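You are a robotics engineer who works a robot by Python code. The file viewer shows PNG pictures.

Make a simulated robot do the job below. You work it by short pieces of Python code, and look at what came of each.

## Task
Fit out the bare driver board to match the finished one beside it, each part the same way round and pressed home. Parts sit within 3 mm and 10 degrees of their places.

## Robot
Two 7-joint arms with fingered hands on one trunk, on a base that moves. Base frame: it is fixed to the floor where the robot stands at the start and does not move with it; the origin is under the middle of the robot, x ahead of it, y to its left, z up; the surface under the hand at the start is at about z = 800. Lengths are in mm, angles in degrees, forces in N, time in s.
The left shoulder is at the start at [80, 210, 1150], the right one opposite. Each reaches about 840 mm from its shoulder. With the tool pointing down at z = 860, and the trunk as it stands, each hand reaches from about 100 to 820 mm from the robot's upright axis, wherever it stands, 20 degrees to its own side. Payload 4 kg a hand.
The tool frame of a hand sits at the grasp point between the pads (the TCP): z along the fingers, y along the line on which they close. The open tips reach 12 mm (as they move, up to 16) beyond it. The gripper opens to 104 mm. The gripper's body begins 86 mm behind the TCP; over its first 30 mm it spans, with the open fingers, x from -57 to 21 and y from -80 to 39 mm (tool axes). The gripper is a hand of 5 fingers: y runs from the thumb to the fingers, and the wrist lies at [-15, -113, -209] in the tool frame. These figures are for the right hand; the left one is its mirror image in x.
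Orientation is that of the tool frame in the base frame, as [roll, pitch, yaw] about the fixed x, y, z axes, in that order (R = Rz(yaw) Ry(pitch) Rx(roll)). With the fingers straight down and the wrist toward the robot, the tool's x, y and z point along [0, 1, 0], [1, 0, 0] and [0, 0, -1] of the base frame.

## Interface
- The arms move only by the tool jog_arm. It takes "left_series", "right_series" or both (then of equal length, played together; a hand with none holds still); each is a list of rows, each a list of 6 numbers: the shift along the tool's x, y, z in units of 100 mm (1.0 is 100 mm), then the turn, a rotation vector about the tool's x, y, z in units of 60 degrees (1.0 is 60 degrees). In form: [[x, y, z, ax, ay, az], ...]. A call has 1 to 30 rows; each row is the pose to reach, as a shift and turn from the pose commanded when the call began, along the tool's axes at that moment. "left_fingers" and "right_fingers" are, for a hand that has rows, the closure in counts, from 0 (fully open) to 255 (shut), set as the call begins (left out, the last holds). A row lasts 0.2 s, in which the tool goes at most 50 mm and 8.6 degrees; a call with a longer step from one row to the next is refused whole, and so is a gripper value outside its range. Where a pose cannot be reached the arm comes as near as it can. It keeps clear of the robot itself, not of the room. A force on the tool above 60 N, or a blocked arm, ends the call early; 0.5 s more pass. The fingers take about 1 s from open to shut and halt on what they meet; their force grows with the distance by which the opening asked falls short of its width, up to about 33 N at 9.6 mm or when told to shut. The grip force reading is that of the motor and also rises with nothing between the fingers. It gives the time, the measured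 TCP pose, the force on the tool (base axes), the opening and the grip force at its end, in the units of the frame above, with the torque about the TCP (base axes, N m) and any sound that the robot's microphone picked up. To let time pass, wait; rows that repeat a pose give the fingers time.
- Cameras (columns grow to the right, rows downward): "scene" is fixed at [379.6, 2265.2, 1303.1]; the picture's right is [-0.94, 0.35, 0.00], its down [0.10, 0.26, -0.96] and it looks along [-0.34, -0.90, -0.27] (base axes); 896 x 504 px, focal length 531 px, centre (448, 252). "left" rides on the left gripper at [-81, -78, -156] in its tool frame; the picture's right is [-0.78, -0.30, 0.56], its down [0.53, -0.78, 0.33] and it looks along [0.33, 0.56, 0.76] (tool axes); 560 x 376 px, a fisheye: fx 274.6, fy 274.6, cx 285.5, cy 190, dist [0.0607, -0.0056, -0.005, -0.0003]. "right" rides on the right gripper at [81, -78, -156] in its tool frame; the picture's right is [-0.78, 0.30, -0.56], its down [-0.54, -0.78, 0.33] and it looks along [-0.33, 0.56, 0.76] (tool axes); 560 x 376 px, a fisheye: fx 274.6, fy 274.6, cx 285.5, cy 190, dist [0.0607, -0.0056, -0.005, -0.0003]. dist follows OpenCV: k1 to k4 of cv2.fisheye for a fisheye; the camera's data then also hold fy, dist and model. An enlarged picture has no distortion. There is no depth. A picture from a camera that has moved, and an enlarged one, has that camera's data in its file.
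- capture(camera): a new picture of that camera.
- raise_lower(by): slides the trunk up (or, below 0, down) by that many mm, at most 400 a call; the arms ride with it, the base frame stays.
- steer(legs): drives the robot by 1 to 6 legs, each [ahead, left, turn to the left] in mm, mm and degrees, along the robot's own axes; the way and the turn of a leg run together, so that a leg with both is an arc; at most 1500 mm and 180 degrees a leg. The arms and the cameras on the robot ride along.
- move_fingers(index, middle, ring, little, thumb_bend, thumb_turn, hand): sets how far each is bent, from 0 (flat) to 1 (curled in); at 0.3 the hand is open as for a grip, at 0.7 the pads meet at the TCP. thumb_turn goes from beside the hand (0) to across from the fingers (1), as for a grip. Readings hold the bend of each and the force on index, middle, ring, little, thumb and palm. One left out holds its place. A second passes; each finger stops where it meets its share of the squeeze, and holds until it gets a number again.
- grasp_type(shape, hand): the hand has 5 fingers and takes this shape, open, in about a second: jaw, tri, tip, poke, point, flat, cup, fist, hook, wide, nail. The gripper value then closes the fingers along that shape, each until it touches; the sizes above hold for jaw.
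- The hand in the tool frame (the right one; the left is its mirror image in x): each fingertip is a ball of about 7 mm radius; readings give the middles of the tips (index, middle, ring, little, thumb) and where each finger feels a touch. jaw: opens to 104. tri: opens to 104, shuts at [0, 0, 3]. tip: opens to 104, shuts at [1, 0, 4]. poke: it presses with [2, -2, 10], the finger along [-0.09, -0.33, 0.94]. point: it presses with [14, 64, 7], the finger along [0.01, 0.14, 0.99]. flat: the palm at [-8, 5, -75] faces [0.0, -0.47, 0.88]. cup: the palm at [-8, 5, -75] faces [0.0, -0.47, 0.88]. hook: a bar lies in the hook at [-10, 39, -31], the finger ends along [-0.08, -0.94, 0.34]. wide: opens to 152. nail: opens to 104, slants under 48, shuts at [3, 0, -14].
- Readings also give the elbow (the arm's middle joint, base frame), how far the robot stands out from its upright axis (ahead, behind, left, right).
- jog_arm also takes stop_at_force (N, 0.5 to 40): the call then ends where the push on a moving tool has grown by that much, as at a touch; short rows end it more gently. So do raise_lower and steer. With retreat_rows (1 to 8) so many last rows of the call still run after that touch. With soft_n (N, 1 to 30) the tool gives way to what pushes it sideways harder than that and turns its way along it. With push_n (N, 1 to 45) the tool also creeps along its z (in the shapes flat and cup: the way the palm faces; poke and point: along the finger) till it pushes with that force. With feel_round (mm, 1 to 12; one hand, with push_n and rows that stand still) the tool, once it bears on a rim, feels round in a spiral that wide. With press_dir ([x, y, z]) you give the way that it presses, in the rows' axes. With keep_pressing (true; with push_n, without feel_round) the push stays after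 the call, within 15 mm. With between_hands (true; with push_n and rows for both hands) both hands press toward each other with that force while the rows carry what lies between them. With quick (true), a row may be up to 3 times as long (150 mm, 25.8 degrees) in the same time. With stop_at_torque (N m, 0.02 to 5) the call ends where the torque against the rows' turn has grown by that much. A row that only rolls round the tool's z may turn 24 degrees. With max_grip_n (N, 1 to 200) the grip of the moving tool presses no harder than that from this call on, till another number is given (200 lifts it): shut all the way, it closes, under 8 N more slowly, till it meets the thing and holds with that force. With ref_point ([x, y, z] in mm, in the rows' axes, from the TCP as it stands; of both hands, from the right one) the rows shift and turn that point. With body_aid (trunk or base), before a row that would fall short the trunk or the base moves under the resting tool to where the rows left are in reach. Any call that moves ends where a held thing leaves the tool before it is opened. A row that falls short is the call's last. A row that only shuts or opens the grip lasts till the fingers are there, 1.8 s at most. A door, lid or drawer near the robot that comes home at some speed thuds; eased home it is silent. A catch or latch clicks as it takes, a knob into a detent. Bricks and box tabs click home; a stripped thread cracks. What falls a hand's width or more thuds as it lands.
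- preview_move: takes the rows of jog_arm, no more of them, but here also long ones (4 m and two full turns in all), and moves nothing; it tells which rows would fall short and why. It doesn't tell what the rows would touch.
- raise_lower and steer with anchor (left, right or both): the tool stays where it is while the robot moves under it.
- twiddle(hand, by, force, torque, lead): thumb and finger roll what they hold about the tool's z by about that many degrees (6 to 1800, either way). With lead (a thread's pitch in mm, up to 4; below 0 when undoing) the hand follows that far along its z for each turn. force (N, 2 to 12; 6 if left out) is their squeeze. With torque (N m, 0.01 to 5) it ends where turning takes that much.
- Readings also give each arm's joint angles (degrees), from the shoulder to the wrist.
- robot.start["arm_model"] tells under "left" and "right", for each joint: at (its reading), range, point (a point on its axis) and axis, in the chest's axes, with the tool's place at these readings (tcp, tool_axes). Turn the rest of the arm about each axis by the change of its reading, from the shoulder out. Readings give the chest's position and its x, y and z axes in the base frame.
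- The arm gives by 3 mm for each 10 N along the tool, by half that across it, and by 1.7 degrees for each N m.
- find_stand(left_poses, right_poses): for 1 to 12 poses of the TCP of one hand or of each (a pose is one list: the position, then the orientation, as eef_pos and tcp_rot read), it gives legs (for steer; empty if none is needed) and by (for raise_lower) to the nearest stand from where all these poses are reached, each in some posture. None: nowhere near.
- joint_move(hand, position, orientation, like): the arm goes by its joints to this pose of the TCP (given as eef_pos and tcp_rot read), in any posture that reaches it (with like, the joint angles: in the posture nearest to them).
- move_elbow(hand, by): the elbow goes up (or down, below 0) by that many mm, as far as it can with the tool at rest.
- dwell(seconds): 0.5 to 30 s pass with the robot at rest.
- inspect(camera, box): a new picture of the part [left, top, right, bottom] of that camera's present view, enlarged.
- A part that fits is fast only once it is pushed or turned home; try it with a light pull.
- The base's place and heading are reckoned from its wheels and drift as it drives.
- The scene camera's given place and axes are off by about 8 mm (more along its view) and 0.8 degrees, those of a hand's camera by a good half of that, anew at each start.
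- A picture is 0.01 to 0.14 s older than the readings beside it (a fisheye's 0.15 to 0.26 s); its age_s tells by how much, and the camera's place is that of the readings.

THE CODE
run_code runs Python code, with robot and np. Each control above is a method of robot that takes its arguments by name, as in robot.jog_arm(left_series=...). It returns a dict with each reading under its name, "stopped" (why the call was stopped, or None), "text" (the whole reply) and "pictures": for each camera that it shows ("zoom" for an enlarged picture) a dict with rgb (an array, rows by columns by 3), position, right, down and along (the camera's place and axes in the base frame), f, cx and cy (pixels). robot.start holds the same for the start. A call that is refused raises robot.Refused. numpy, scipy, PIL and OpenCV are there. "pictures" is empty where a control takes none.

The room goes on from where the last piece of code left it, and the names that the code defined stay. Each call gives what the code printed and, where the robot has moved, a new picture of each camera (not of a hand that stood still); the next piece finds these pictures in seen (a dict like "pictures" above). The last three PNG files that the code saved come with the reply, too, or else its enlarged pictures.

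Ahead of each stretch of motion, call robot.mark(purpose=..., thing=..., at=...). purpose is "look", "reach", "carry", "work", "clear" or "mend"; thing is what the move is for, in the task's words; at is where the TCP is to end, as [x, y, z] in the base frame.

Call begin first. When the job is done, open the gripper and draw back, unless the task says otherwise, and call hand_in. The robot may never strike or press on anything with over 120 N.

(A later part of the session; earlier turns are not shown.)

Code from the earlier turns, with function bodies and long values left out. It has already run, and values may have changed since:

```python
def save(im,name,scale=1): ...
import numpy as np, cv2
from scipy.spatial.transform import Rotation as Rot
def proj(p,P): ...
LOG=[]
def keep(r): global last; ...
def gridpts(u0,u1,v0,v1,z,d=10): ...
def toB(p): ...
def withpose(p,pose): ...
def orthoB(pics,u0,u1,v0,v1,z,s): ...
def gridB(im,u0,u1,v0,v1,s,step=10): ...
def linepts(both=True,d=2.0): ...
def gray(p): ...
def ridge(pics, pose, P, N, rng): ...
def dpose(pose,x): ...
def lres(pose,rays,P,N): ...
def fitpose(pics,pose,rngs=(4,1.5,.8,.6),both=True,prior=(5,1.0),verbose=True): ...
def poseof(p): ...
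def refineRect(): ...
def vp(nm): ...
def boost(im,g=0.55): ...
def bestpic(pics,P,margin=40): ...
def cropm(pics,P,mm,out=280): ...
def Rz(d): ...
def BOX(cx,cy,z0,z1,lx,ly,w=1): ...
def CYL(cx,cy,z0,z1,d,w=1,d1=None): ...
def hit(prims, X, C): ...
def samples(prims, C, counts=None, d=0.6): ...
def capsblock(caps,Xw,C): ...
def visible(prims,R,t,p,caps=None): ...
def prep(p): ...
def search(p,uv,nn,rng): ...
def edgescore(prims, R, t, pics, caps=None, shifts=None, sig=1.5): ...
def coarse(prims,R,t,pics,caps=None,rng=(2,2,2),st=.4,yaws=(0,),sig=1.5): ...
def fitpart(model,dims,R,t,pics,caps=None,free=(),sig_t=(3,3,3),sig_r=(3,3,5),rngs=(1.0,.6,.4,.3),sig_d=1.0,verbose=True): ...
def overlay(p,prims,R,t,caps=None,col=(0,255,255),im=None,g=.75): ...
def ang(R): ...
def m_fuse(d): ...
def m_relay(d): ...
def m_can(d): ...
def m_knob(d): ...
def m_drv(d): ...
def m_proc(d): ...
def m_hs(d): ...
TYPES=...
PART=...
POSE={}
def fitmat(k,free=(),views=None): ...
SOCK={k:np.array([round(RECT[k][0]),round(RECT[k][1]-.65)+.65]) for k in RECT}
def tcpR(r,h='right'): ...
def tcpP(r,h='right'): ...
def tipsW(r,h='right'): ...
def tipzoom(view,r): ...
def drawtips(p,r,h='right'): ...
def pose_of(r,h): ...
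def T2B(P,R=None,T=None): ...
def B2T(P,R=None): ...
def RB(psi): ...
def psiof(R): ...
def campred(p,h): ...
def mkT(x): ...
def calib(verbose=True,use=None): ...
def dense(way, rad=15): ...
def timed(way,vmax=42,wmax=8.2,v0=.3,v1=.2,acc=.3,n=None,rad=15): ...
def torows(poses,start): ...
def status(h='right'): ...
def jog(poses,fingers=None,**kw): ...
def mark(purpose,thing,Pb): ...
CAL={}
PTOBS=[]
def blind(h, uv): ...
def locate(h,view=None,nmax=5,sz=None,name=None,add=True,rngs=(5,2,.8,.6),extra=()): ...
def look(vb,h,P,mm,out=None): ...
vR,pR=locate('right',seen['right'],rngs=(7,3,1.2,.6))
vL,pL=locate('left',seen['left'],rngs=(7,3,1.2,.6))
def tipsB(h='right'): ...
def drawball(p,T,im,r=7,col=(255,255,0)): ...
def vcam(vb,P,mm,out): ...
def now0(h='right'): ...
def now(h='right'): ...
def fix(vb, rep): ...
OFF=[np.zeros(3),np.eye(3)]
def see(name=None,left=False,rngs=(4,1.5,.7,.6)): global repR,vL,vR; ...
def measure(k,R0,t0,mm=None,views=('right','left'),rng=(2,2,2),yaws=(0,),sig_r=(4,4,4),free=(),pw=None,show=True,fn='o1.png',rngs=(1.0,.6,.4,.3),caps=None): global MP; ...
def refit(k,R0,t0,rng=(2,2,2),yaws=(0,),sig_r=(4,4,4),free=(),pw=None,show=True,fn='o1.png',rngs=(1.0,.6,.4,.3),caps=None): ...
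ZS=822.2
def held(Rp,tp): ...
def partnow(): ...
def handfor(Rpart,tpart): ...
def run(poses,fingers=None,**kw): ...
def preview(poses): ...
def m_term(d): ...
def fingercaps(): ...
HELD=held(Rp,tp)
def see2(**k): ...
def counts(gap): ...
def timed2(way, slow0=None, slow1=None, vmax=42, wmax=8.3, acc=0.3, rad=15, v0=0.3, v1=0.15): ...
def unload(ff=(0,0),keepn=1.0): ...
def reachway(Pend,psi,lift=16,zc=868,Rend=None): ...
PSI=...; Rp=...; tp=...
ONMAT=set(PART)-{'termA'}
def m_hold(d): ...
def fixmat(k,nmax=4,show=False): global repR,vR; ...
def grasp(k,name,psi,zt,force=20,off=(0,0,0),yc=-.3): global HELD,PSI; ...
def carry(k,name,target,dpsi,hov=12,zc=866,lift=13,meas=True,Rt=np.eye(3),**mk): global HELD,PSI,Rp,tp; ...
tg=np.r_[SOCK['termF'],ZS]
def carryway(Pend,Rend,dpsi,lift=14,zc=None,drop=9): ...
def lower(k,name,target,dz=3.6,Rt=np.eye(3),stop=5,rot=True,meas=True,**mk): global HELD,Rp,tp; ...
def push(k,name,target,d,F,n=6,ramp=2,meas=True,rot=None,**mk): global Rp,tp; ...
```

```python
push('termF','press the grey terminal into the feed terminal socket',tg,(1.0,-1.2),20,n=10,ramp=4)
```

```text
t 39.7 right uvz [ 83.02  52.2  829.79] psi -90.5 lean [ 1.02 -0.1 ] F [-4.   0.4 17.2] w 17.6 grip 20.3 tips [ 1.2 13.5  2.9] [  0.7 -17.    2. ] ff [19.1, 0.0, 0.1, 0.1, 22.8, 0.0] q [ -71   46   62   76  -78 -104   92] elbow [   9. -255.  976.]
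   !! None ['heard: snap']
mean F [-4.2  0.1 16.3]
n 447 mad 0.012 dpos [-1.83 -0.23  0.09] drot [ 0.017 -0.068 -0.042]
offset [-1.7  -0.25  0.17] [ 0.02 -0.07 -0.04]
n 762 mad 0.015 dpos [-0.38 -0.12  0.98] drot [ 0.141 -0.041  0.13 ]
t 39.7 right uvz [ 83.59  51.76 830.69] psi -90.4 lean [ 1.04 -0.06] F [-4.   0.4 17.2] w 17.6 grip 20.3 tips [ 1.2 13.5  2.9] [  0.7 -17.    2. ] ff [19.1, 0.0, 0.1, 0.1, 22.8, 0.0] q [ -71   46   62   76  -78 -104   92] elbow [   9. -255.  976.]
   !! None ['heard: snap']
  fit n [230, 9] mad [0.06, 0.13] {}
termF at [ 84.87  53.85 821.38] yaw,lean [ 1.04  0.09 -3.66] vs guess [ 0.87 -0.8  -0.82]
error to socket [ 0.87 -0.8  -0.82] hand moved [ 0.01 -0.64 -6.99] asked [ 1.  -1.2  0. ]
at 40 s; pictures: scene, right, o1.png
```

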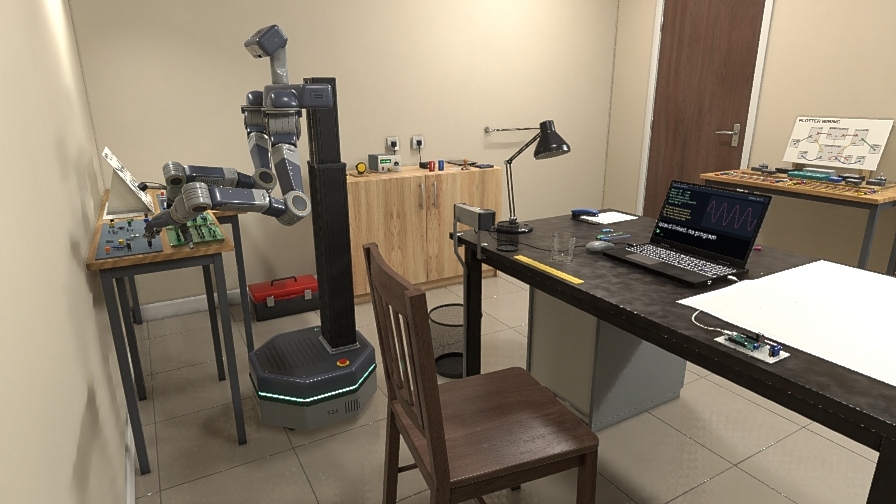

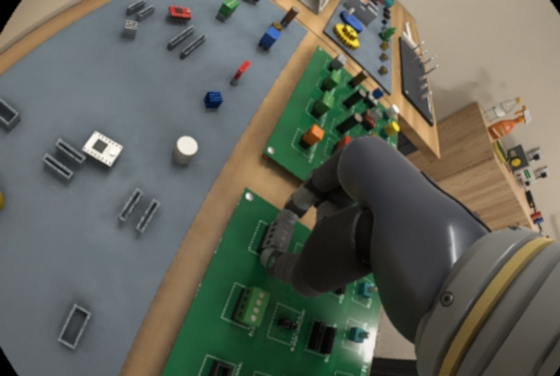

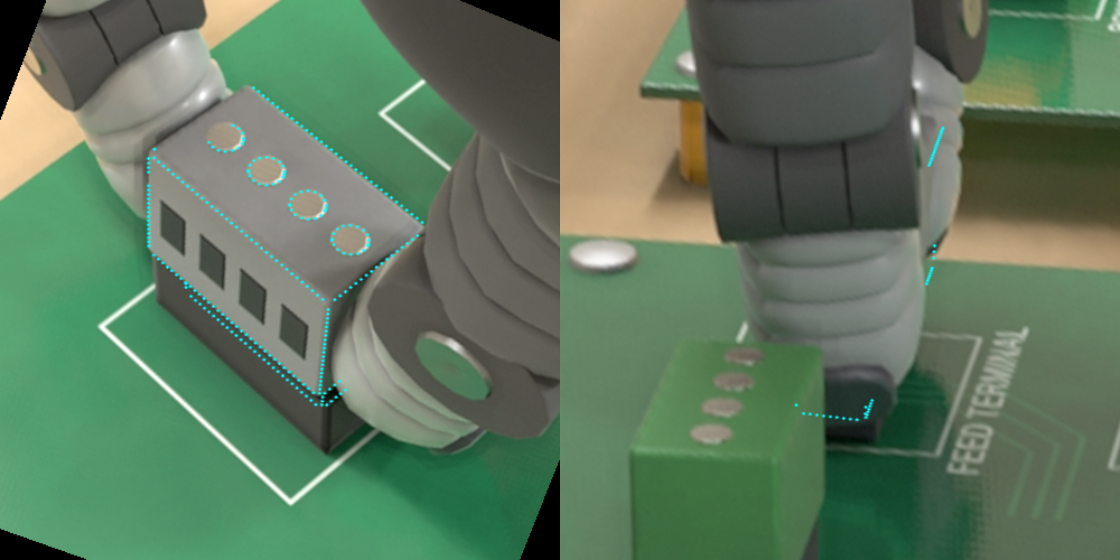

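```python
def seat(k,target,views=('right','left'),fn='o1.png',zr=3,pw=0,caps=None,show=True,lean=True,Rt=np.eye(3)):
    # pose of a part whose pins are in its socket: sideways play is small
    global MP,Rp,tp
    ty=PART[k][0];mod,d=TYPES[ty];d=dict(d);mm=64 if ty=='proc' else 50;caps=fingercaps() if caps is None else caps;t0=np.asarray(target,float)
    if 'pw' in d: d['pw']=pw
    MP=[look({'right':vR,'left':vL}[h],h,t0+[0,0,d['h']/2-3],mm,mm*10) for h in views]
    R,t_=coarse(mod(d),Rt,t0+[0,0,zr-.8],MP,caps,rng=(.3,.3,zr),st=.3,yaws=[(0,0,0),(-3,0,0),(3,0,0),(0,3,0),(0,-3,0)] if lean else (0,))
    t_[:2]=t0[:2];Rp,tp,_=fitpart(mod,d,R,t_,MP,caps,sig_t=(.04,.04,3),sig_r=(3,3,2 if ty not in('cap','buz','knob') else .01),rngs=(.8,.5,.35,.3))
    print('SEAT',k,'error',(tp-t0).round(2),'yaw,lean',ang(Rp).round(1))
    if show: save(np.hstack([cv2.resize(overlay(p,mod(d),Rp,tp,caps),(500,500)) for p in MP]),fn)
push('termF','press the grey terminal into the feed terminal socket',tg,(0,.5),22,n=5,meas=False)
see2(left=True);seat('termF',tg)
```

```text
t 40.9 right uvz [ 83.97  52.71 830.79] psi -90.4 lean [ 1.04 -0.06] F [-2.6 -0.  21.5] w 17.5 grip 20.2 tips [ 1.2 13.5  2.9] [  0.7 -17.    2. ] ff [19.8, 0.1, 0.0, 0.0, 23.2, 0.1] q [ -71   46   62   76  -78 -104   92] elbow [   9. -255.  974.]
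mean F [-3.6  0.6 21.2]
n 442 mad 0.014 dpos [-1.5  0.6  0.7] drot [ 0.011 -0.076 -0.025]
offset [-1.33  0.59  0.8 ] [ 0.01 -0.08 -0.03]
n 769 mad 0.015 dpos [-0.17 -0.33  1.09] drot [ 0.157 -0.04   0.121]
  fit n [220, 41] mad [0.08, 0.1] {}
SEAT termF error [ 0.01 -0.    0.29] yaw,lean [ 0.5  0.6 -0.4]
at 41 s; pictures: scene, o1.png
```

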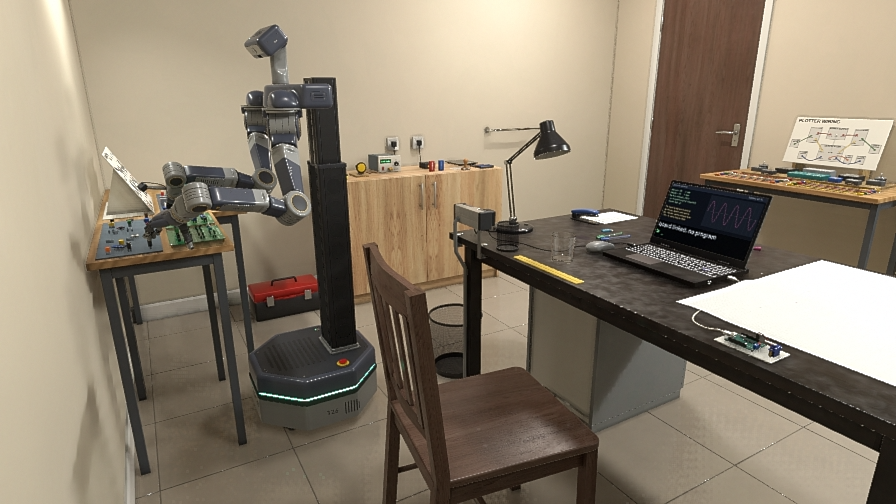

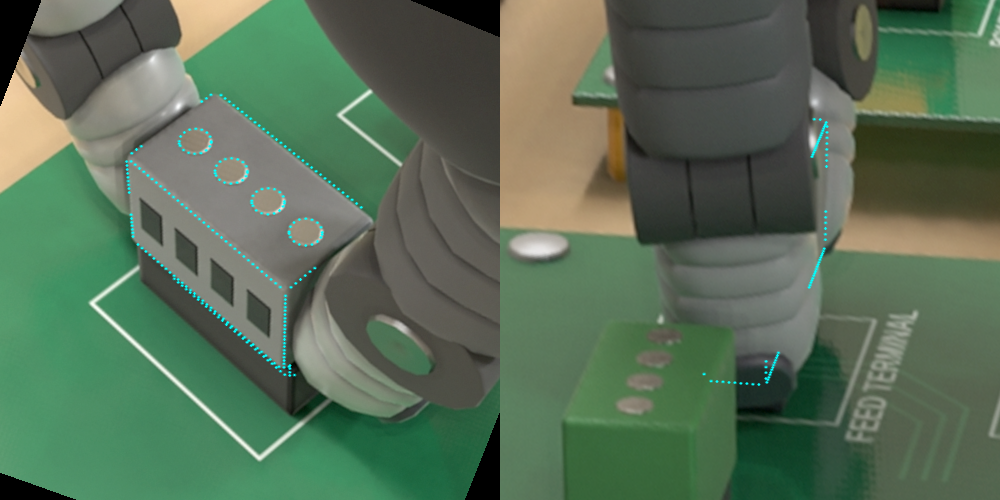

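```python
CMD=[np.array([86.8,53.06,820.7]),now()[1]]
def cmd(): return CMD[0].copy(),CMD[1].copy()
def sync(): CMD[0],CMD[1]=now()
def status(h='right'):
    P,R=now(h);F=CAL['T'][1]@np.array(last[h+'_force'])
    print('t %.1f'%last['time'],'uvz',P.round(1),'psi %.1f'%psiof(R),'lean',np.degrees(np.arcsin(R[:2,2])).round(1),'F',F.round(1),'w',last[h+'_gripper_width'],'grip',last[h+'_gripper_force'],'elbow',T2B(last[h+'_elbow']).round(0))
def jog(poses,fingers=None,**kw):
    a=dict(right_series=torows(poses,cmd()),**kw)
    if fingers is not None: a['right_fingers']=int(fingers)
    r=keep(robot.jog_arm(**a));status()
    extra=[l for l in last['text'].split('\n') if not any(l.startswith(k) for k in ('time','left_','right_','trunk','robot x','stands','chest','left joints','right joints'))]
    if extra: print('   !!',extra)
    CMD[0],CMD[1]=poses[-1][0].copy(),poses[-1][1].copy()
    if r['stopped'] or 'push_n' in kw: CMD[0][2]=now()[0][2]-.5*max(0,last['right_force'][2])
    return r
def preview(poses):
    t=robot.preview_move(right_series=torows(poses[-30:] if len(poses)>30 else poses,cmd()))['text'].split('\n')
    ok=t[0].startswith('every row')
    if not ok: print('PREVIEW',t)
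    return ok
def carryway(Pend,Rend,dpsi,lift=14,zc=None,drop=9):
    P,R=cmd();zc=max(zc or 0,P[2]+lift+6,Pend[2]+drop+4)
    base=Rz(dpsi)@R;fixr=Rot.from_matrix(Rend@base.T).as_rotvec()
    Rat=lambda s:Rot.from_rotvec(fixr*s).as_matrix()@Rz(dpsi*s)@R
    A=P+[0,0,lift];E=Pend+[0,0,drop];d=E-A
    B=A+d*.22;B[2]=zc;C=A+d*.8;C[2]=zc
    return [(P,R),(A,R,3),(B,Rat(.24),40),(C,Rat(.8),40),(E,Rend,3),(Pend,Rend)]
def unload(name):
    P,R=now();mark('clear',name,P);print('unload',(P-CMD[0]).round(1));return jog([(P,CMD[1])])
def reach(k,name,psi,gap,zh=848,lift=16,zc=866,xy=None):
    global PSI
    Ph=np.r_[POSE[k][1][:2] if xy is None else xy,zh];ps=timed2(carryway(Ph,RB(psi),psi-PSI,lift,zc),slow0=(4,5));ps+=[ps[-1]]*2
    if not preview(ps): return False
    mark('reach',name,Ph);r=run(ps,counts(gap));PSI=psi
    fixmat(k,show=True);print('hand - asked',(now()[0]-Ph).round(2));sync();return not r['stopped']
def grasp(k,name,psi,zt,force=20,off=(0,0,0),yc=0,close=True):
    global HELD,PSI
    R=RB(psi);tgt=np.r_[POSE[k][1][:2],zt]-R@[0,yc,0]+off
    mark('reach',name,tgt);P0,R0=cmd();mid=np.r_[tgt[:2],P0[2]-min(8,(P0[2]-zt)/2)]
    r=jog(timed2([(P0,R0),(mid,R,3),(tgt,R)],vmax=14,acc=.45,v0=.5,v1=.25));PSI=psi
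    if r['stopped'] or np.linalg.norm(last['right_force'])>3.5 or max(last['right_finger forces'])>1.5: print('CONTACT while lowering',last['right_finger forces']);return False
    return shut(k,force) if close else True
def shut(k,force=20):
    global HELD
    r=jog([cmd()],255,max_grip_n=force);print('touch',last.get('right_touch'),'tips',last['right_fingertips'][0],last['right_fingertips'][4])
    P,R=cmd();HELD=(R.T@POSE[k][0],R.T@(POSE[k][1]-P));return last['right_gripper_force']>force*.6
def carry(k,name,target,dpsi,hov=11,zc=866,lift=13,meas=True,Rt=np.eye(3),**mk):
    global PSI,Rp,tp,HELD
    Pe,Re=handfor(Rt,np.asarray(target,float)+[0,0,hov])
    ps=timed2(carryway(Pe,Re,dpsi,lift,zc),slow0=(6,5));ps+=[ps[-1]]*2
    if not preview(ps): return False
    mark('carry',name,Pe);r=run(ps);PSI+=dpsi;ONMAT.discard(k)
    if meas:
        see(left=True);sync();Rp,tp=measure(k,*partnow(),**mk);print('error to socket',(tp-target).round(2),'hand-asked',(now()[0]-Pe).round(2),'in hand',held(Rp,tp)[1].round(2))
    return True
def lower(k,name,target,dz=3.6,Rt=np.eye(3),stop=5,rot=True,meas=True,ff=(0,0),**mk):
    global HELD,Rp,tp
    HELD=held(Rp,tp);Rg=Rt if rot else Rp;P0,R0=cmd();h=tp[2]-target[2];T=np.asarray(target,float)+[ff[0],ff[1],0]
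    Pm,Rm=handfor(Rg,T+[0,0,max(h-2,dz+1)]);Pe,Re=handfor(Rg,T+[0,0,dz])
    mark('carry',name,Pe);ps=timed2([(P0,R0),(Pm,Rm,.5),(Pe,Re)],vmax=3.2,wmax=3,acc=.6,v0=.8,v1=.4);ps+=[ps[-1]]*2
    r=jog(ps,stop_at_force=stop)
    if meas:
        see2(left=True);Rp,tp=measure(k,*partnow(),**mk);print('error to socket',(tp-target).round(2),'hand-asked',(now()[0]-Pe).round(2),'asked move',(Pe-P0).round(2))
def push(k,name,target,d,F,n=6,ramp=2,meas=True,rot=None,**mk):
    P,R=cmd();d=np.r_[d,0.];P0=now()[0];mark('work',name,P0-[0,0,max(0,tp[2]-target[2])])
    R2=R if rot is None else Rot.from_rotvec(np.radians(rot)).as_matrix()@R
    r=jog([(P+d*min(1,(i+1)/ramp),R2) for i in range(n)],push_n=F);print('mean F',(CAL['T'][1]@np.array(last.get('right_mean force',[0,0,0]))).round(1))
    if meas:
        see2(left=True);print('hand moved',(now()[0]-P0).round(2),'asked',d.round(2));CMD[0][2]=now()[0][2]-.5*max(0,last['right_force'][2]);seat(k,target,**mk)
src_fit=fitpose
def fitpose(pics,pose,**k): k.setdefault('verbose',False);p,d=src_fit(pics,pose,**k);(d is not None and (len(d[4])<80 or np.median(np.abs(d[4]))>.04)) and print('weak pose fit',len(d[4]),np.median(np.abs(d[4])));return p,d
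unload('grey terminal')
reach('termB','second green terminal',0,30)
```

```text
unload [-2.5  0.5 10.7]
t 41.6 uvz [ 83.6  52.6 832.9] psi -90.5 lean [ 1.1 -0.6] F [-1.   1.5  1.4] w 17.5 grip 20.0 elbow [  10. -249.  976.]
t 45.1 uvz [296.3 203.6 848. ] psi -0.0 lean [ 0.2 -0.6] F [ 0.6 -0.3  0.7] w 32.8 grip 0.1 elbow [ 123. -125.  971.]
mat fix [-1.67  3.64  1.37] [('termB', 0.14), ('fuseR', 0.43), ('hsB', 0.14), ('relay', 0.26)]
offset [-1.67  3.64  1.37] [-0.  0. -0.]
hand - asked [0.92 2.04 0.56]
at 45 s; pictures: scene, right, o1.png
```

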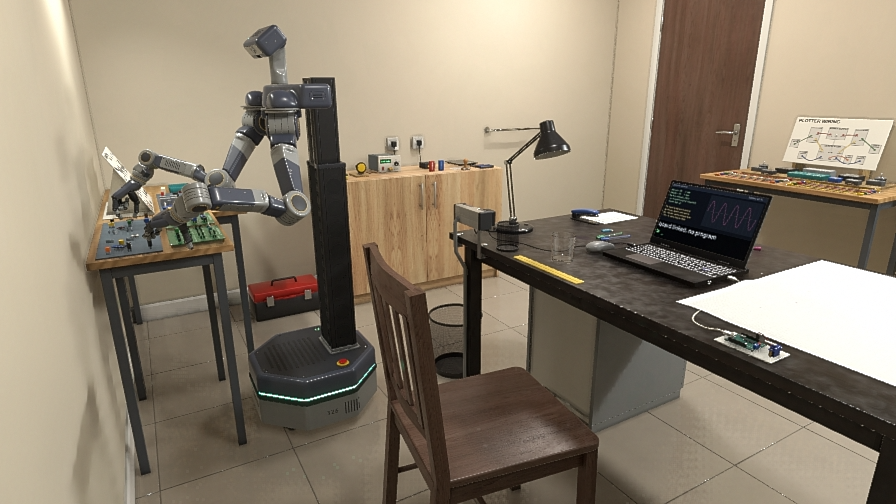

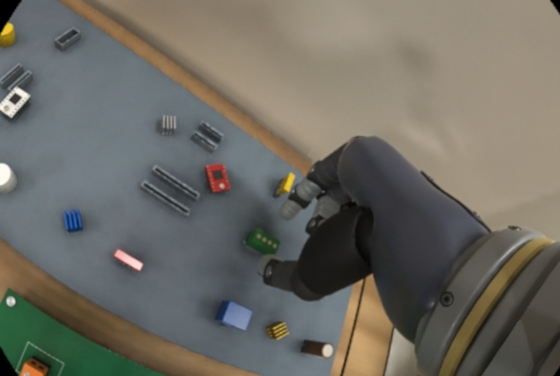

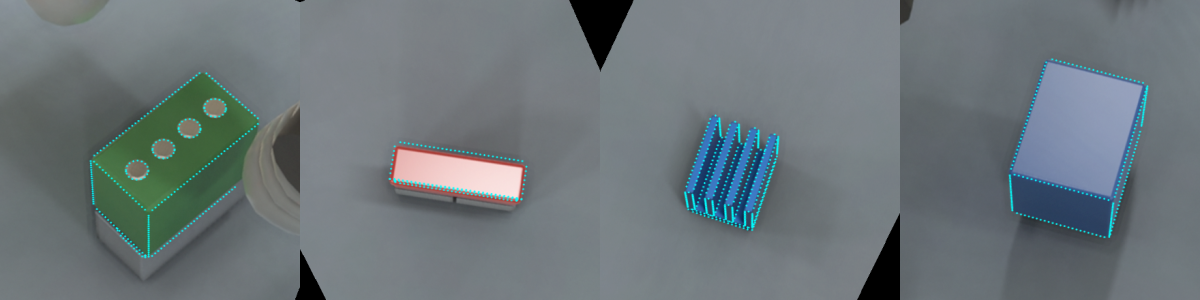

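```python
tg=np.r_[SOCK['termS'],ZS]
if grasp('termB','second green terminal',0,827.2): carry('termB','green terminal to the shoulder terminal socket',tg,0,pw=1,rng=(3,3,2))
```

```text
t 46.1 uvz [295.9 204.7 827.2] psi 0.0 lean [0.1 0. ] F [-0.3  0.1  0.8] w 32.8 grip 0.2 elbow [ 122. -138.  959.]
t 48.0 uvz [296.  205.  827.3] psi -0.1 lean [0.1 0.1] F [-0.3  1.5 -0.3] w 8.7 grip 20.4 elbow [ 122. -138.  959.]
touch [[1.2, 6.2, 3.8], None, None, None, [0.0, -4.4, 2.8]] tips [2.0, 10.6, 3.6] [0.4, -9.9, 2.6]
t 51.2 uvz [-22.3  53.7 846. ] psi -0.1 lean [0.2 0.1] F [0.8 0.7 0.6] w 8.3 grip 20.2 elbow [  92. -315.  915.]
offset [ 0.94 -1.82  0.01] [-0.01 -0.07  0.02]
  fit n [237, 280] mad [0.11, 0.09] {}
termB at [-21.5   50.38 835.  ] yaw,lean [1.24 0.25 2.83] vs guess [-1.89  2.07  1.51]
error to socket [-1.5  -4.27 12.8 ] hand-asked [ 0.35 -6.37  0.29] in hand [1.89 2.07 9.58]
at 51 s; pictures: scene, right, o1.png
```

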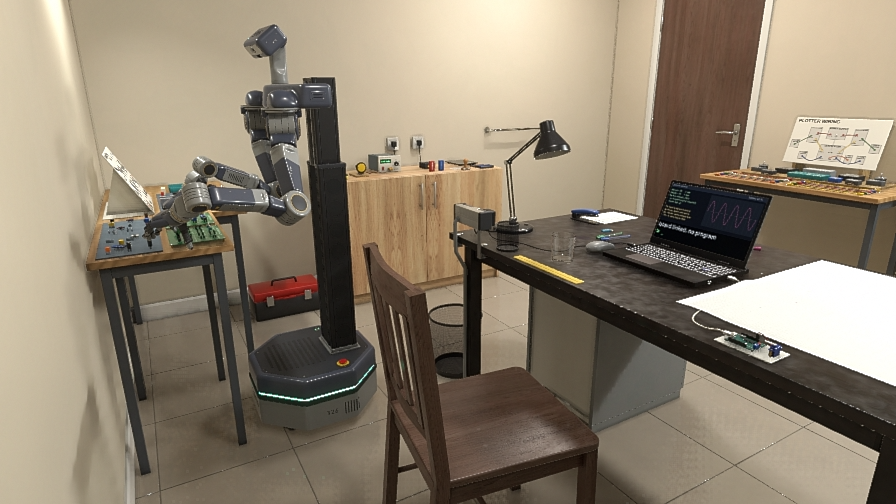

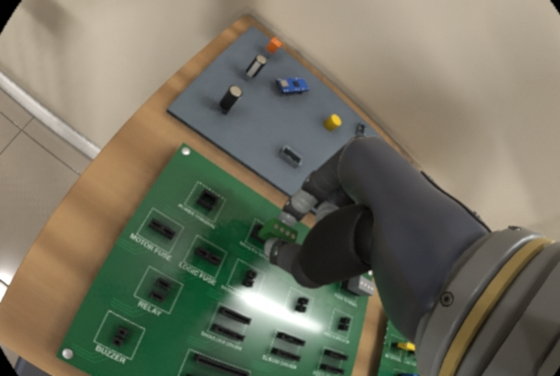

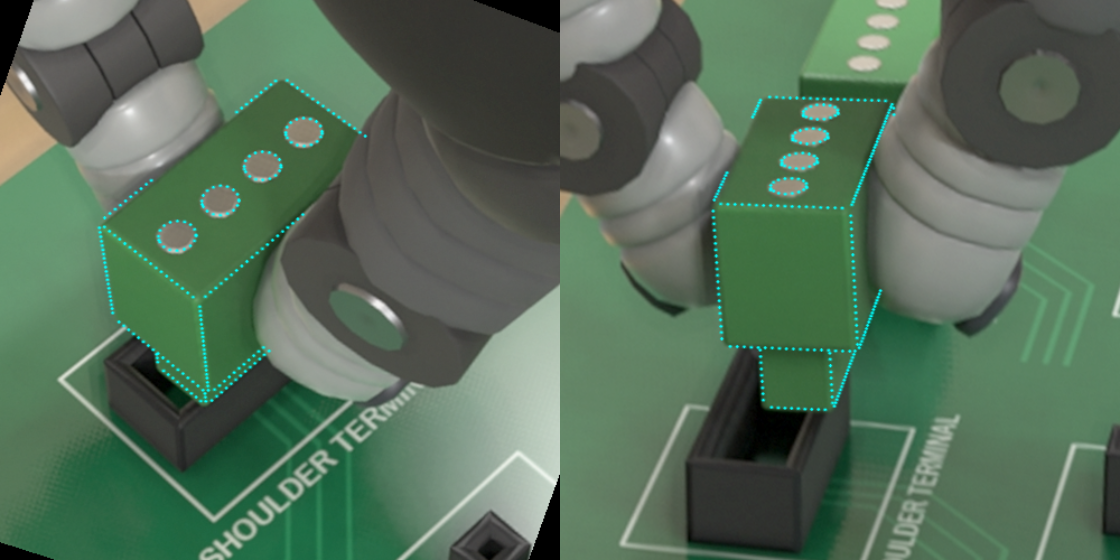

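```python
for t_,B in ((26.6,(56.09,264.11,845.78)),(45.1,(295.92,206.69,848.56))):
    r_=[l for l in LOG if abs(l['time']-t_)<.06][-1];PTOBS.append(dict(P=tcpP(r_),B=np.array(B),s=.7))
def recal(v=4):
    P,R=now();calib(v);P0,R0=now0();OFF[0]=P-P0;OFF[1]=R@R0.T
recal(8);print(OFF[0].round(2))
lower('termB','green terminal to the shoulder terminal socket',tg,dz=8.2,pw=1)
```

```text
T [ 0.78 -5.53  2.22] [ 0.028 -0.025 -0.368] R [ 2.4   2.03 -5.64] [-0.01  0.39  0.12] L [-2.24 -6.06 11.36] [0.21 0.41 0.09]
   R1 [ 1.75 -2.17  1.27  0.09  0.09 -0.06]
   L1 [ 2.27  0.76  2.34  0.03  0.21 -0.04]
   r8.4 [-0.19 -0.05  0.14  0.01 -0.05  0.11]
   l8.4 [-0.34  0.08 -0.23 -0.04 -0.02 -0.01]
   r11.3 [ 0.18  0.33 -0.27  0.02  0.04 -0.12]
   r16.7 [ 0.02 -0.41 -1.04 -0.06  0.01 -0.08]
   r32.6 [-1.59  1.31  0.21  0.3  -0.05  0.02]
   r51.2 [ 0.73 -1.15  0.24 -0.07 -0.05  0.04]
[ 0.96 -1.77  0.16]
t 52.6 uvz [-17.   52.1 839.4] psi -1.3 lean [0.5 2.8] F [ 0.3 -2.4  0.8] w 8.2 grip 20.2 elbow [ 104. -320.  912.]
offset [-0.46 -0.71  0.63] [0.06 0.05 0.07]
  fit n [236, 258] mad [0.11, 0.08] {}
termB at [-19.68  54.89 829.89] yaw,lean [0.2  0.41 1.34] vs guess [ 0.55 -0.84 -0.5 ]
error to socket [0.32 0.24 7.69] hand-asked [-0.19  1.1  -0.02] asked move [ 1.4   3.76 -4.71]
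at 53 s; pictures: scene, right, o1.png
```

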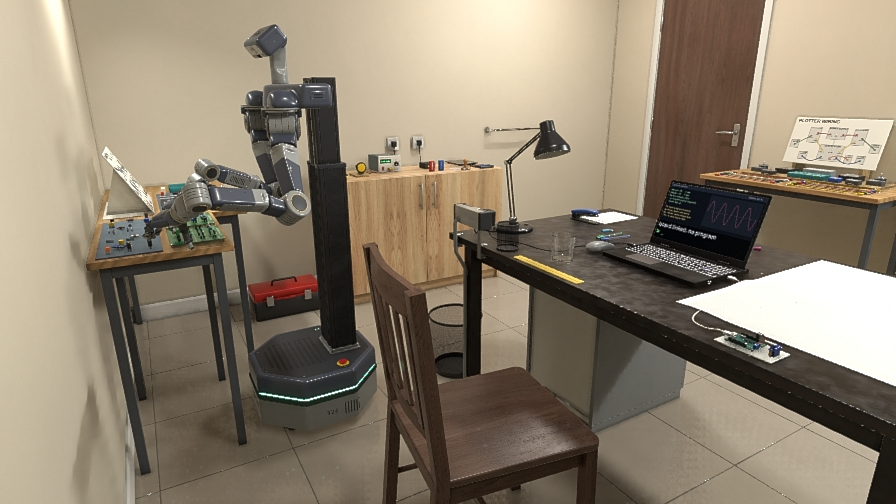

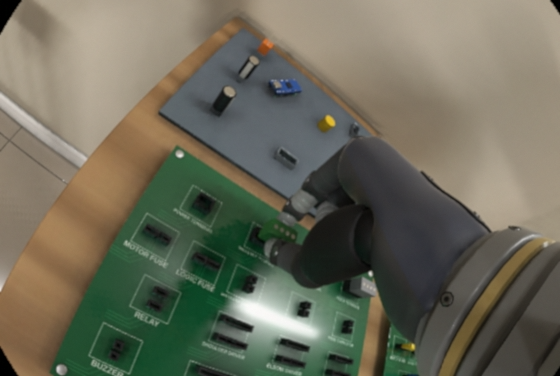

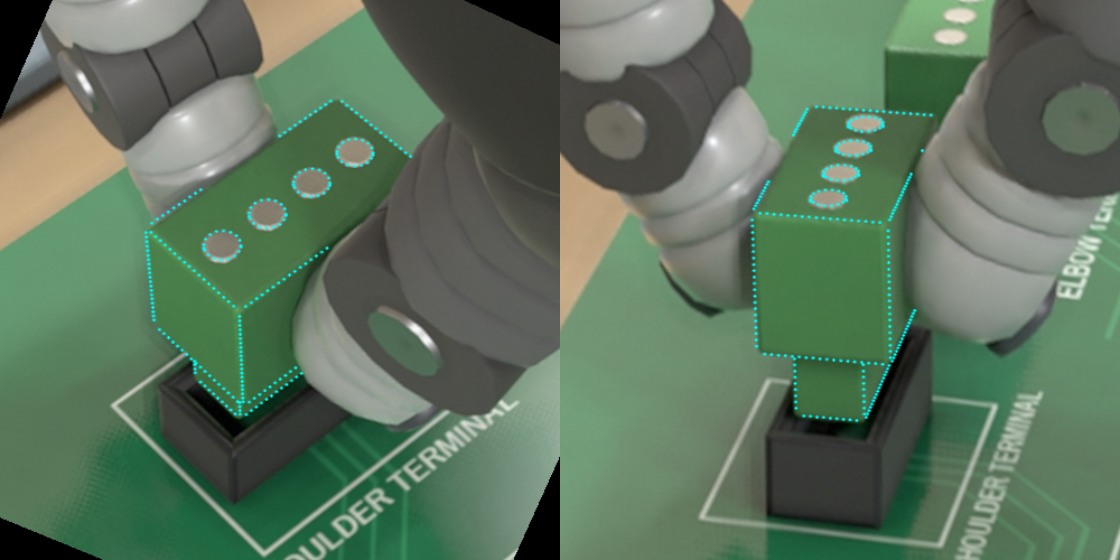

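```python
def push(k,name,target,d,F,n=6,ramp=2,delay=0,d0=(0,0),meas=True,rot=None,**mk):
    P,R=cmd();d=np.r_[d,0.];d0=np.r_[d0,0.];P0=now()[0];mark('work',name,P0-[0,0,max(0,tp[2]-target[2])])
    R2=R if rot is None else Rot.from_rotvec(np.radians(rot)).as_matrix()@R
    r=jog([(P+d0+d*np.clip((i+1-delay)/ramp,0,1),R2) for i in range(n)],push_n=F);print('mean F',(CAL['T'][1]@np.array(last.get('right_mean force',[0,0,0]))).round(1))
    if meas:
        see2(left=True);print('hand moved',(now()[0]-P0).round(2),'asked',(d+d0).round(2));CMD[0][2]=now()[0][2]-.5*max(0,last['right_force'][2]);seat(k,target,**mk)
sync();push('termB','press the green terminal into the shoulder terminal socket',tg,(0,1.0),21,n=13,ramp=4,delay=2,d0=(-.3,-.1))
```

```text
t 55.4 uvz [-19.4  54.8 830.4] psi -0.7 lean [0.1 3.5] F [ 1.6 -6.8 20.5] w 8.8 grip 20.2 elbow [ 110. -319.  909.]
   !! ['heard: snap']
mean F [ 1.5 -6.8 19.8]
offset [-1.19 -0.14  0.77] [-0.07  0.02 -0.01]
hand moved [-1.64  2.26 -9.36] asked [-0.3  0.9  0. ]
  fit n [210, 213] mad [0.11, 0.09] {}
SEAT termB error [-0.12 -0.01 -0.13] yaw,lean [1.2 0.2 0.5]
at 55 s; pictures: scene, right, o1.png
```

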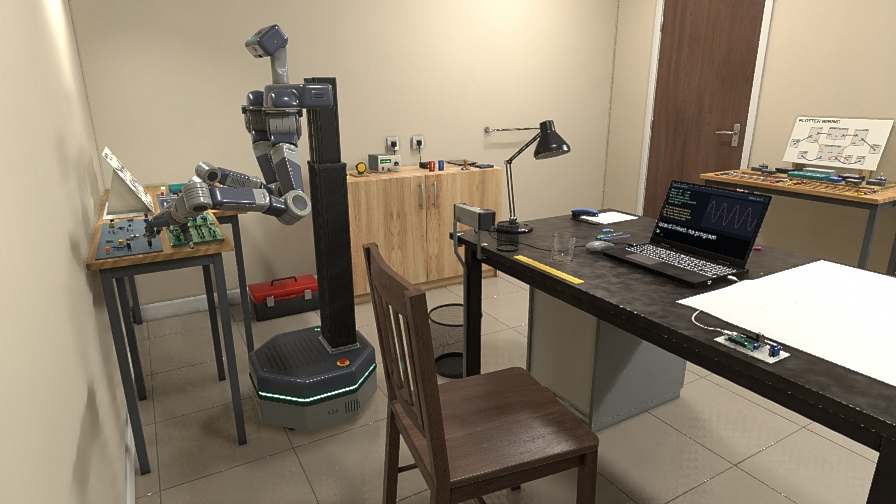

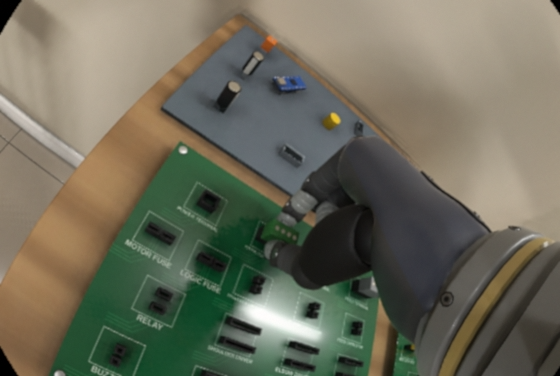

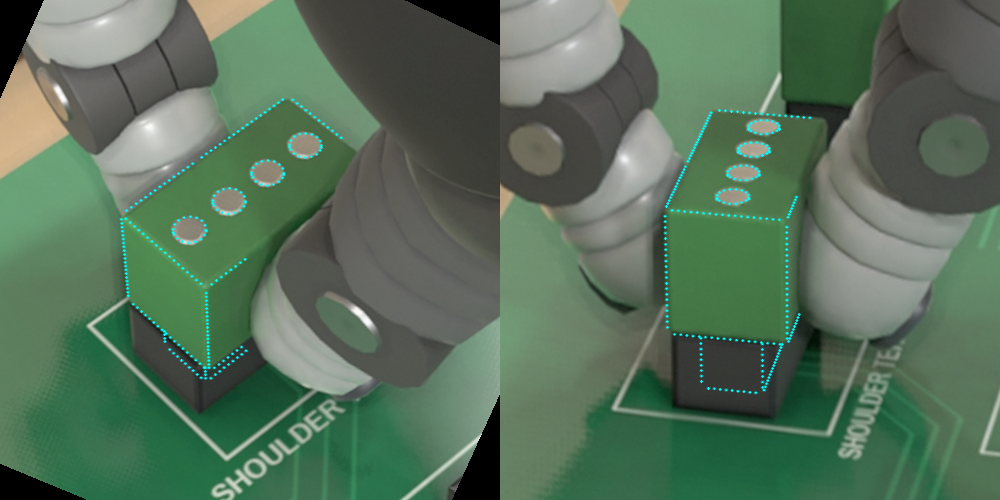

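```python
_fixmat=fixmat
def fixmat(k,**kw):
    _fixmat(k,**kw);PTOBS.append(dict(P=tcpP(last),B=now()[0].copy(),s=.9))
def ffor(target,F,g=.13):
    d=np.asarray(target[:2])-[210,-305];return -g*F*d/np.linalg.norm(d)
def unload(name):
    P,R=now();F=CAL['T'][1]@np.array(last['right_force']);mark('clear',name,P);P=P+[.2*F[0],.2*F[1],0];print('unload',(P-CMD[0]).round(1));return jog([(P,CMD[1])])
unload('green terminal')
reach('power','orange power terminal',0,22)
```

```text
unload [-1.  -0.  10.2]
t 56.1 uvz [-19.1  55.1 830.4] psi -1.0 lean [0.4 2.8] F [-1.1 -1.1  0.1] w 8.4 grip 19.9 elbow [ 108. -320.  907.]
t 58.6 uvz [-105.4  266.3  847.2] psi -0.2 lean [-0.3  0.2] F [ 0.3  1.1 -0.6] w 23.3 grip 0.0 elbow [  18. -130. 1045.]
mat fix [ 0.8   0.65 -0.45] [('power', 0.18), ('capA', 0.51), ('knobY', 0.06)]
offset [ 0.8   0.65 -0.45] [ 0. -0. -0.]
hand - asked [ 1.6   2.46 -2.05]
at 59 s; pictures: scene, right, o1.png
```

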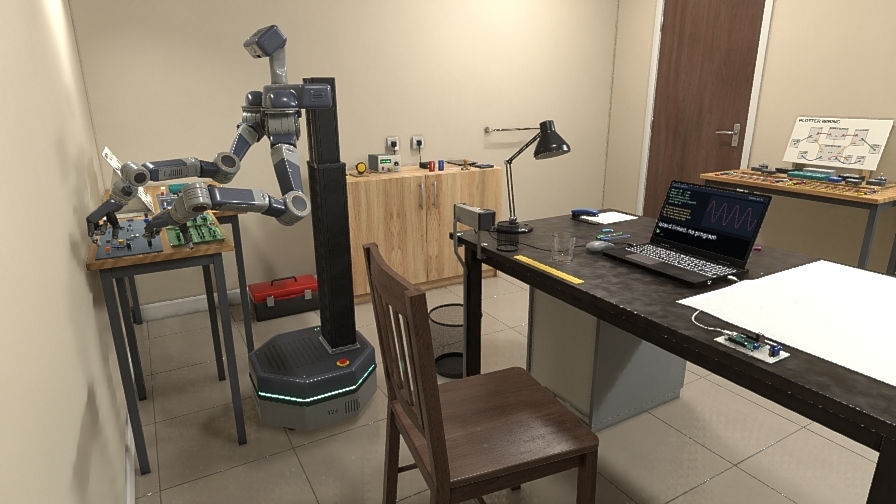

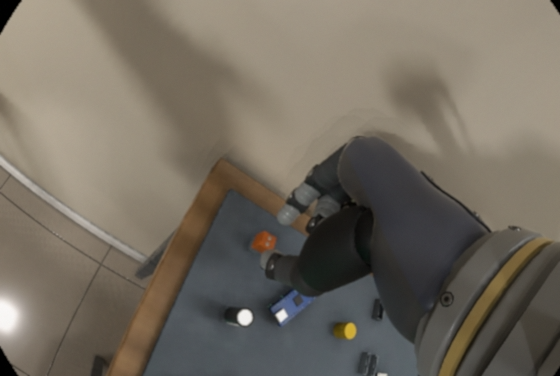

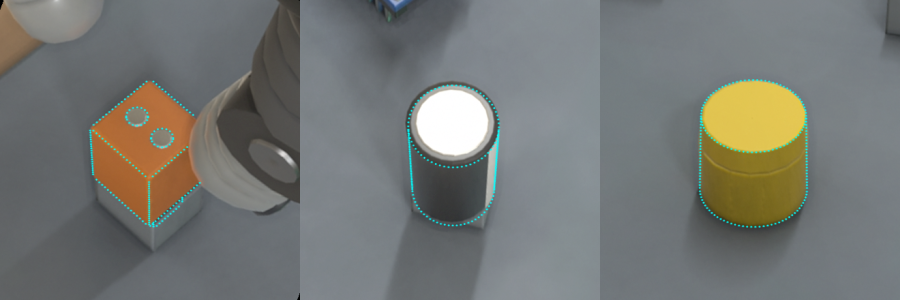

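```python
def snap2(k,c,mm=56,views=('right','left'),size=450,pose=None):
    mod,d=TYPES[PART[k][0]];ims=[]
    for h in views:
        p=look({'right':vR,'left':vL}[h],h,c,mm,size);im=overlay(p,mod(d),*(pose or POSE[k]),fingercaps());ims.append(im)
    return np.hstack(ims)
tg=np.r_[SOCK['power'],ZS]
if grasp('power','orange power terminal',0,826.8,yc=1.0):
    vL,_=locate('left',add=False,nmax=3);_fixmat('power');print('hand-asked',(now()[0]-CMD[0]).round(2));save(snap2('power',POSE['power'][1]+[0,0,6]),'o2.png')
    carry('power','orange terminal to the power terminal socket',tg,90,pw=1,rng=(3,3,2))
```

```text
t 59.9 uvz [-104.6  265.9  825.9] psi 0.1 lean [ 0.2 -0.1] F [-0.1  0.6 -0.6] w 23.3 grip 0.0 elbow [  22. -133. 1038.]
t 61.4 uvz [-103.9  265.9  827. ] psi 0.1 lean [ 0.2 -0.1] F [ 0.   0.  -0.3] w 8.0 grip 19.9 elbow [  22. -133. 1038.]
touch [[0.8, 5.5, 3.9], None, None, None, [0.4, -6.8, 3.2]] tips [2.2, 10.3, 4.4] [-1.2, -11.1, 2.2]
mat fix [-0.32 -0.95 -0.34] [('power', 0.2), ('knobY', 0.43)]
offset [-0.32 -0.95 -0.34] [-0.  0. -0.]
hand-asked [-0.04  0.64  0.26]
t 65.0 uvz [-73.2  54.1 846.1] psi 89.9 lean [ 0.  -0.3] F [ 0.  -0.3  0.3] w 7.7 grip 19.9 elbow [  54. -215.  955.]
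offset [ 1.77 -0.19  0.31] [0.04 0.08 0.06]
  fit n [100, 35] mad [0.08, 0.08] {}
power at [-73.91  56.35 835.24] yaw,lean [ 0.86 -0.13 -0.15] vs guess [-1.81  1.52 -0.79]
error to socket [ 1.09  1.7  13.04] hand-asked [2.91 0.22 2.82] in hand [-1.52  2.81 11.48]
at 65 s; pictures: scene, right, o2.png, o1.png
```

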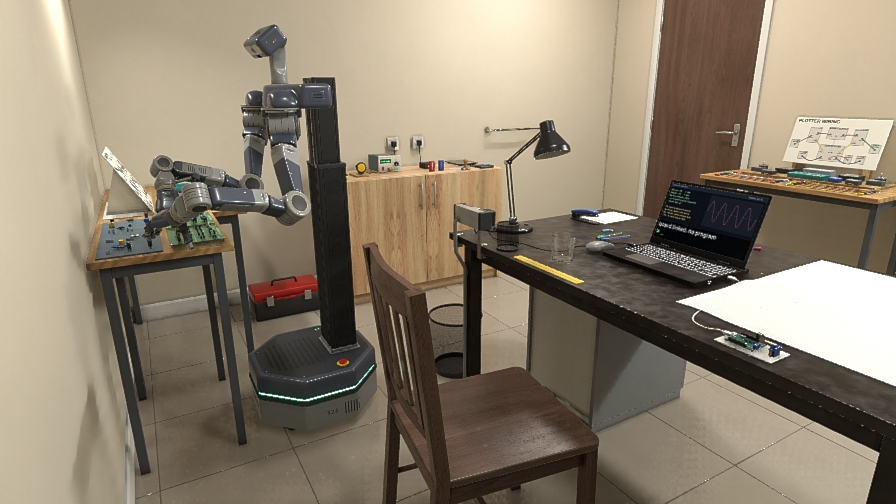

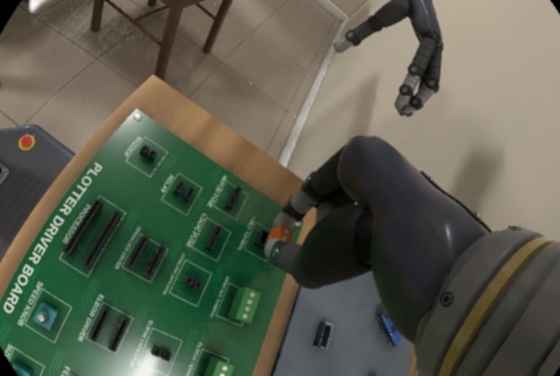

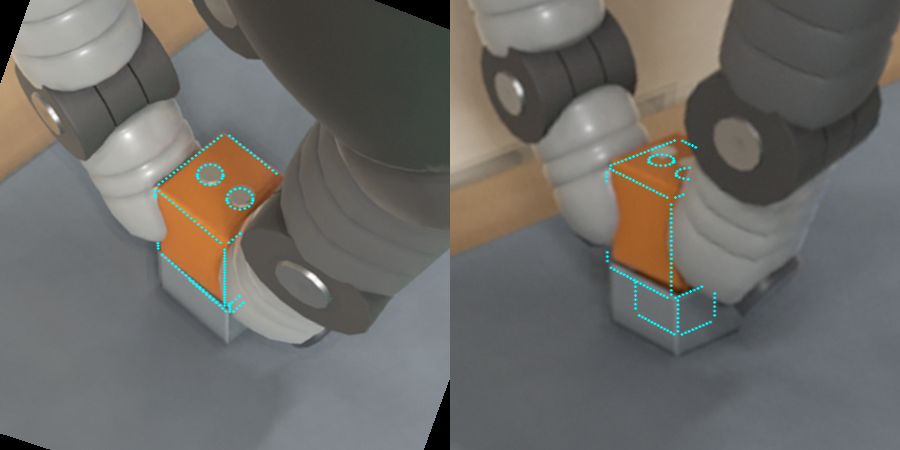

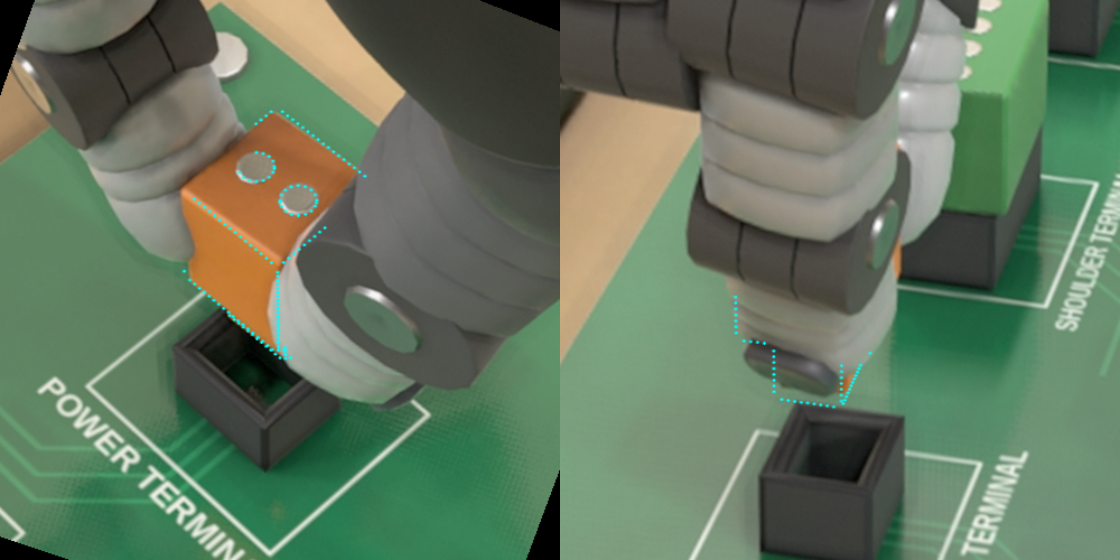

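```python
def closeup(k,c,mm=30,size=600,views=('right','left'),pose=None,fn='o1.png',pw=1,g=.75):
    mod,d=TYPES[PART[k][0]];d=dict(d);a=[];b=[]
    if 'pw' in d: d['pw']=pw
    for h in views:
        p=look({'right':vR,'left':vL}[h],h,c,mm,size);a.append(boost(p['rgb'],g));b.append(overlay(p,mod(d),*(pose or (Rp,tp)),[],g=g))
    save(np.vstack([np.hstack(a),np.hstack(b)]),fn)
closeup('power',tp+[0,0,2],34,520)
```

```text
at 65 s; pictures: o1.png
```

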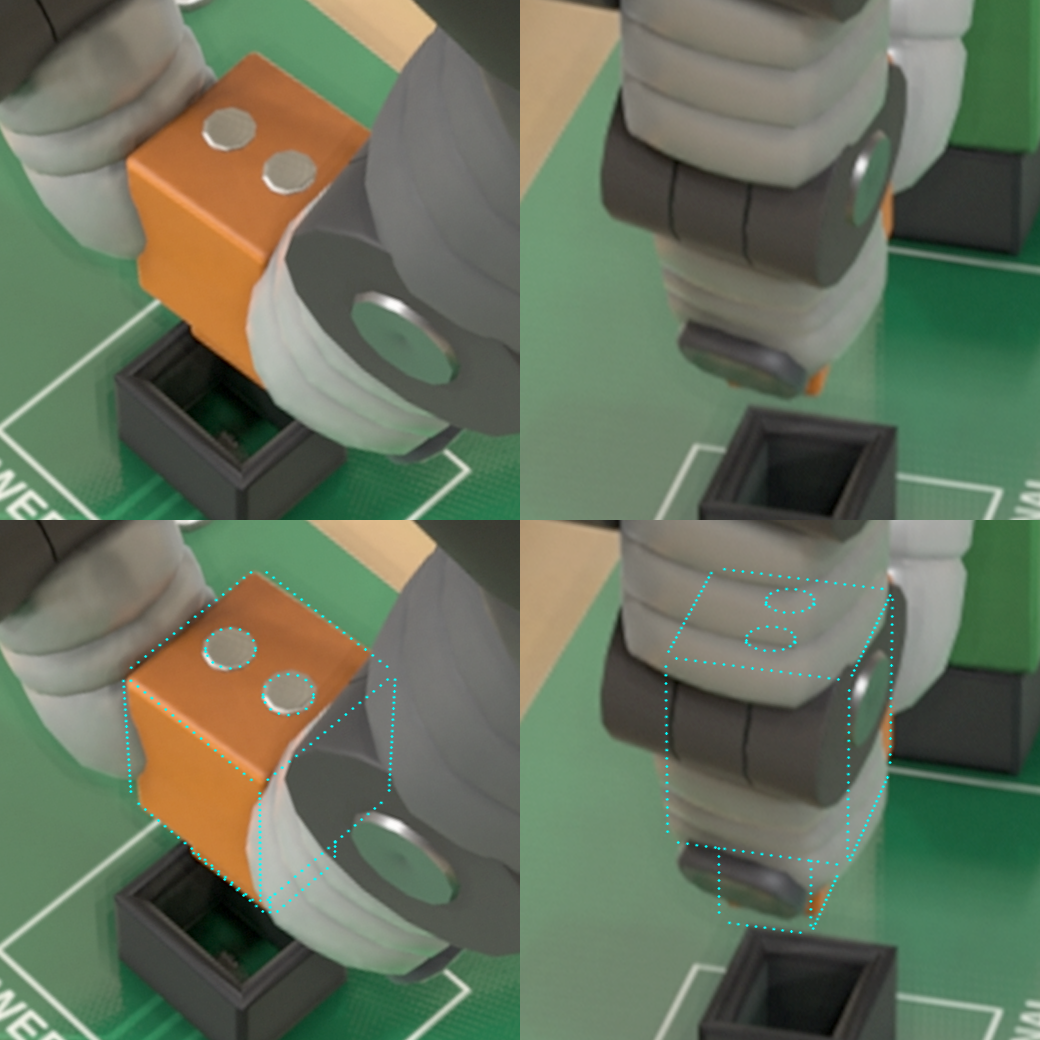

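```python
src=open('lib2.py').read()
src=src.replace("sig_d=1.0,verbose=True):","sig_d=1.0,verbose=True,pts=()):").replace("            if raw: return r\n","            if raw: return r\n            for q_,Xp,uv_ in pts: r.append((proj(q_,R@np.asarray(Xp,float)+t)-uv_)/(q_['f']/np.linalg.norm(t-q_['position']))/.02)\n")
open('lib2.py','w').write(src);exec(src)
def refit_pts(k,pts,useviews=(0,),sig_r=(4,4,4),pw=1,rngs=(1.0,.6,.4,.3),R0=None,t0=None):
    global Rp,tp
    mod,d=TYPES[PART[k][0]];d=dict(d)
    if 'pw' in d: d['pw']=pw
    Rp,tp,_=fitpart(mod,d,Rp if R0 is None else R0,tp if t0 is None else t0,[MP[i] for i in useviews],fingercaps(),pts=pts,sig_r=sig_r,rngs=rngs)
    print(k,'at',tp.round(2),'yaw,lean',ang(Rp).round(2),'in hand',held(Rp,tp)[1].round(2),'pts err',[(proj(q,Rp@np.asarray(X,float)+tp)-uv).round(1) for q,X,uv in pts])
q=vcam(vL,tp+[0,0,2],34,520)
refit_pts('power',[(q,(-4,3,-7),np.array([208.,385])),(q,(-4,-3,-7),np.array([299.,394]))])
print((tp-tg).round(2))
```

```text
fit n [103] mad [0.08] {}
power at [-73.6   55.99 836.57] yaw,lean [ 5.96  1.23 -1.53] in hand [-1.15  2.51 10.15] pts err [array([ 0.3, -0.5]), array([-0.3,  0.6])]
[ 1.4   1.34 14.37]
at 65 s; pictures: none, as the robot has not moved
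```

```python
mod,d=TYPES['term2'];d=dict(d,pw=1)
p=look(vR,'right',tp+[0,0,5],28,640);p2=look(vL,'left',tp+[0,0,3],28,640)
save(np.hstack([overlay(p,mod(d),Rp,tp,[]),overlay(p2,mod(d),Rp,tp,[])]),'o1.png');print(d)
```

```text
{'h': 13.8, 'lx': 12, 'ly': 12, 'pl': 7, 'px': 8, 'py': 6.2, 'pw': 1, 'n': 2, 'sp': np.float64(5.076589956522678), 'sy': 0, 'sh': np.float64(0.26828949346500297), 'sd': np.float64(3.1158775965845065)}
at 65 s; pictures: o1.png
```

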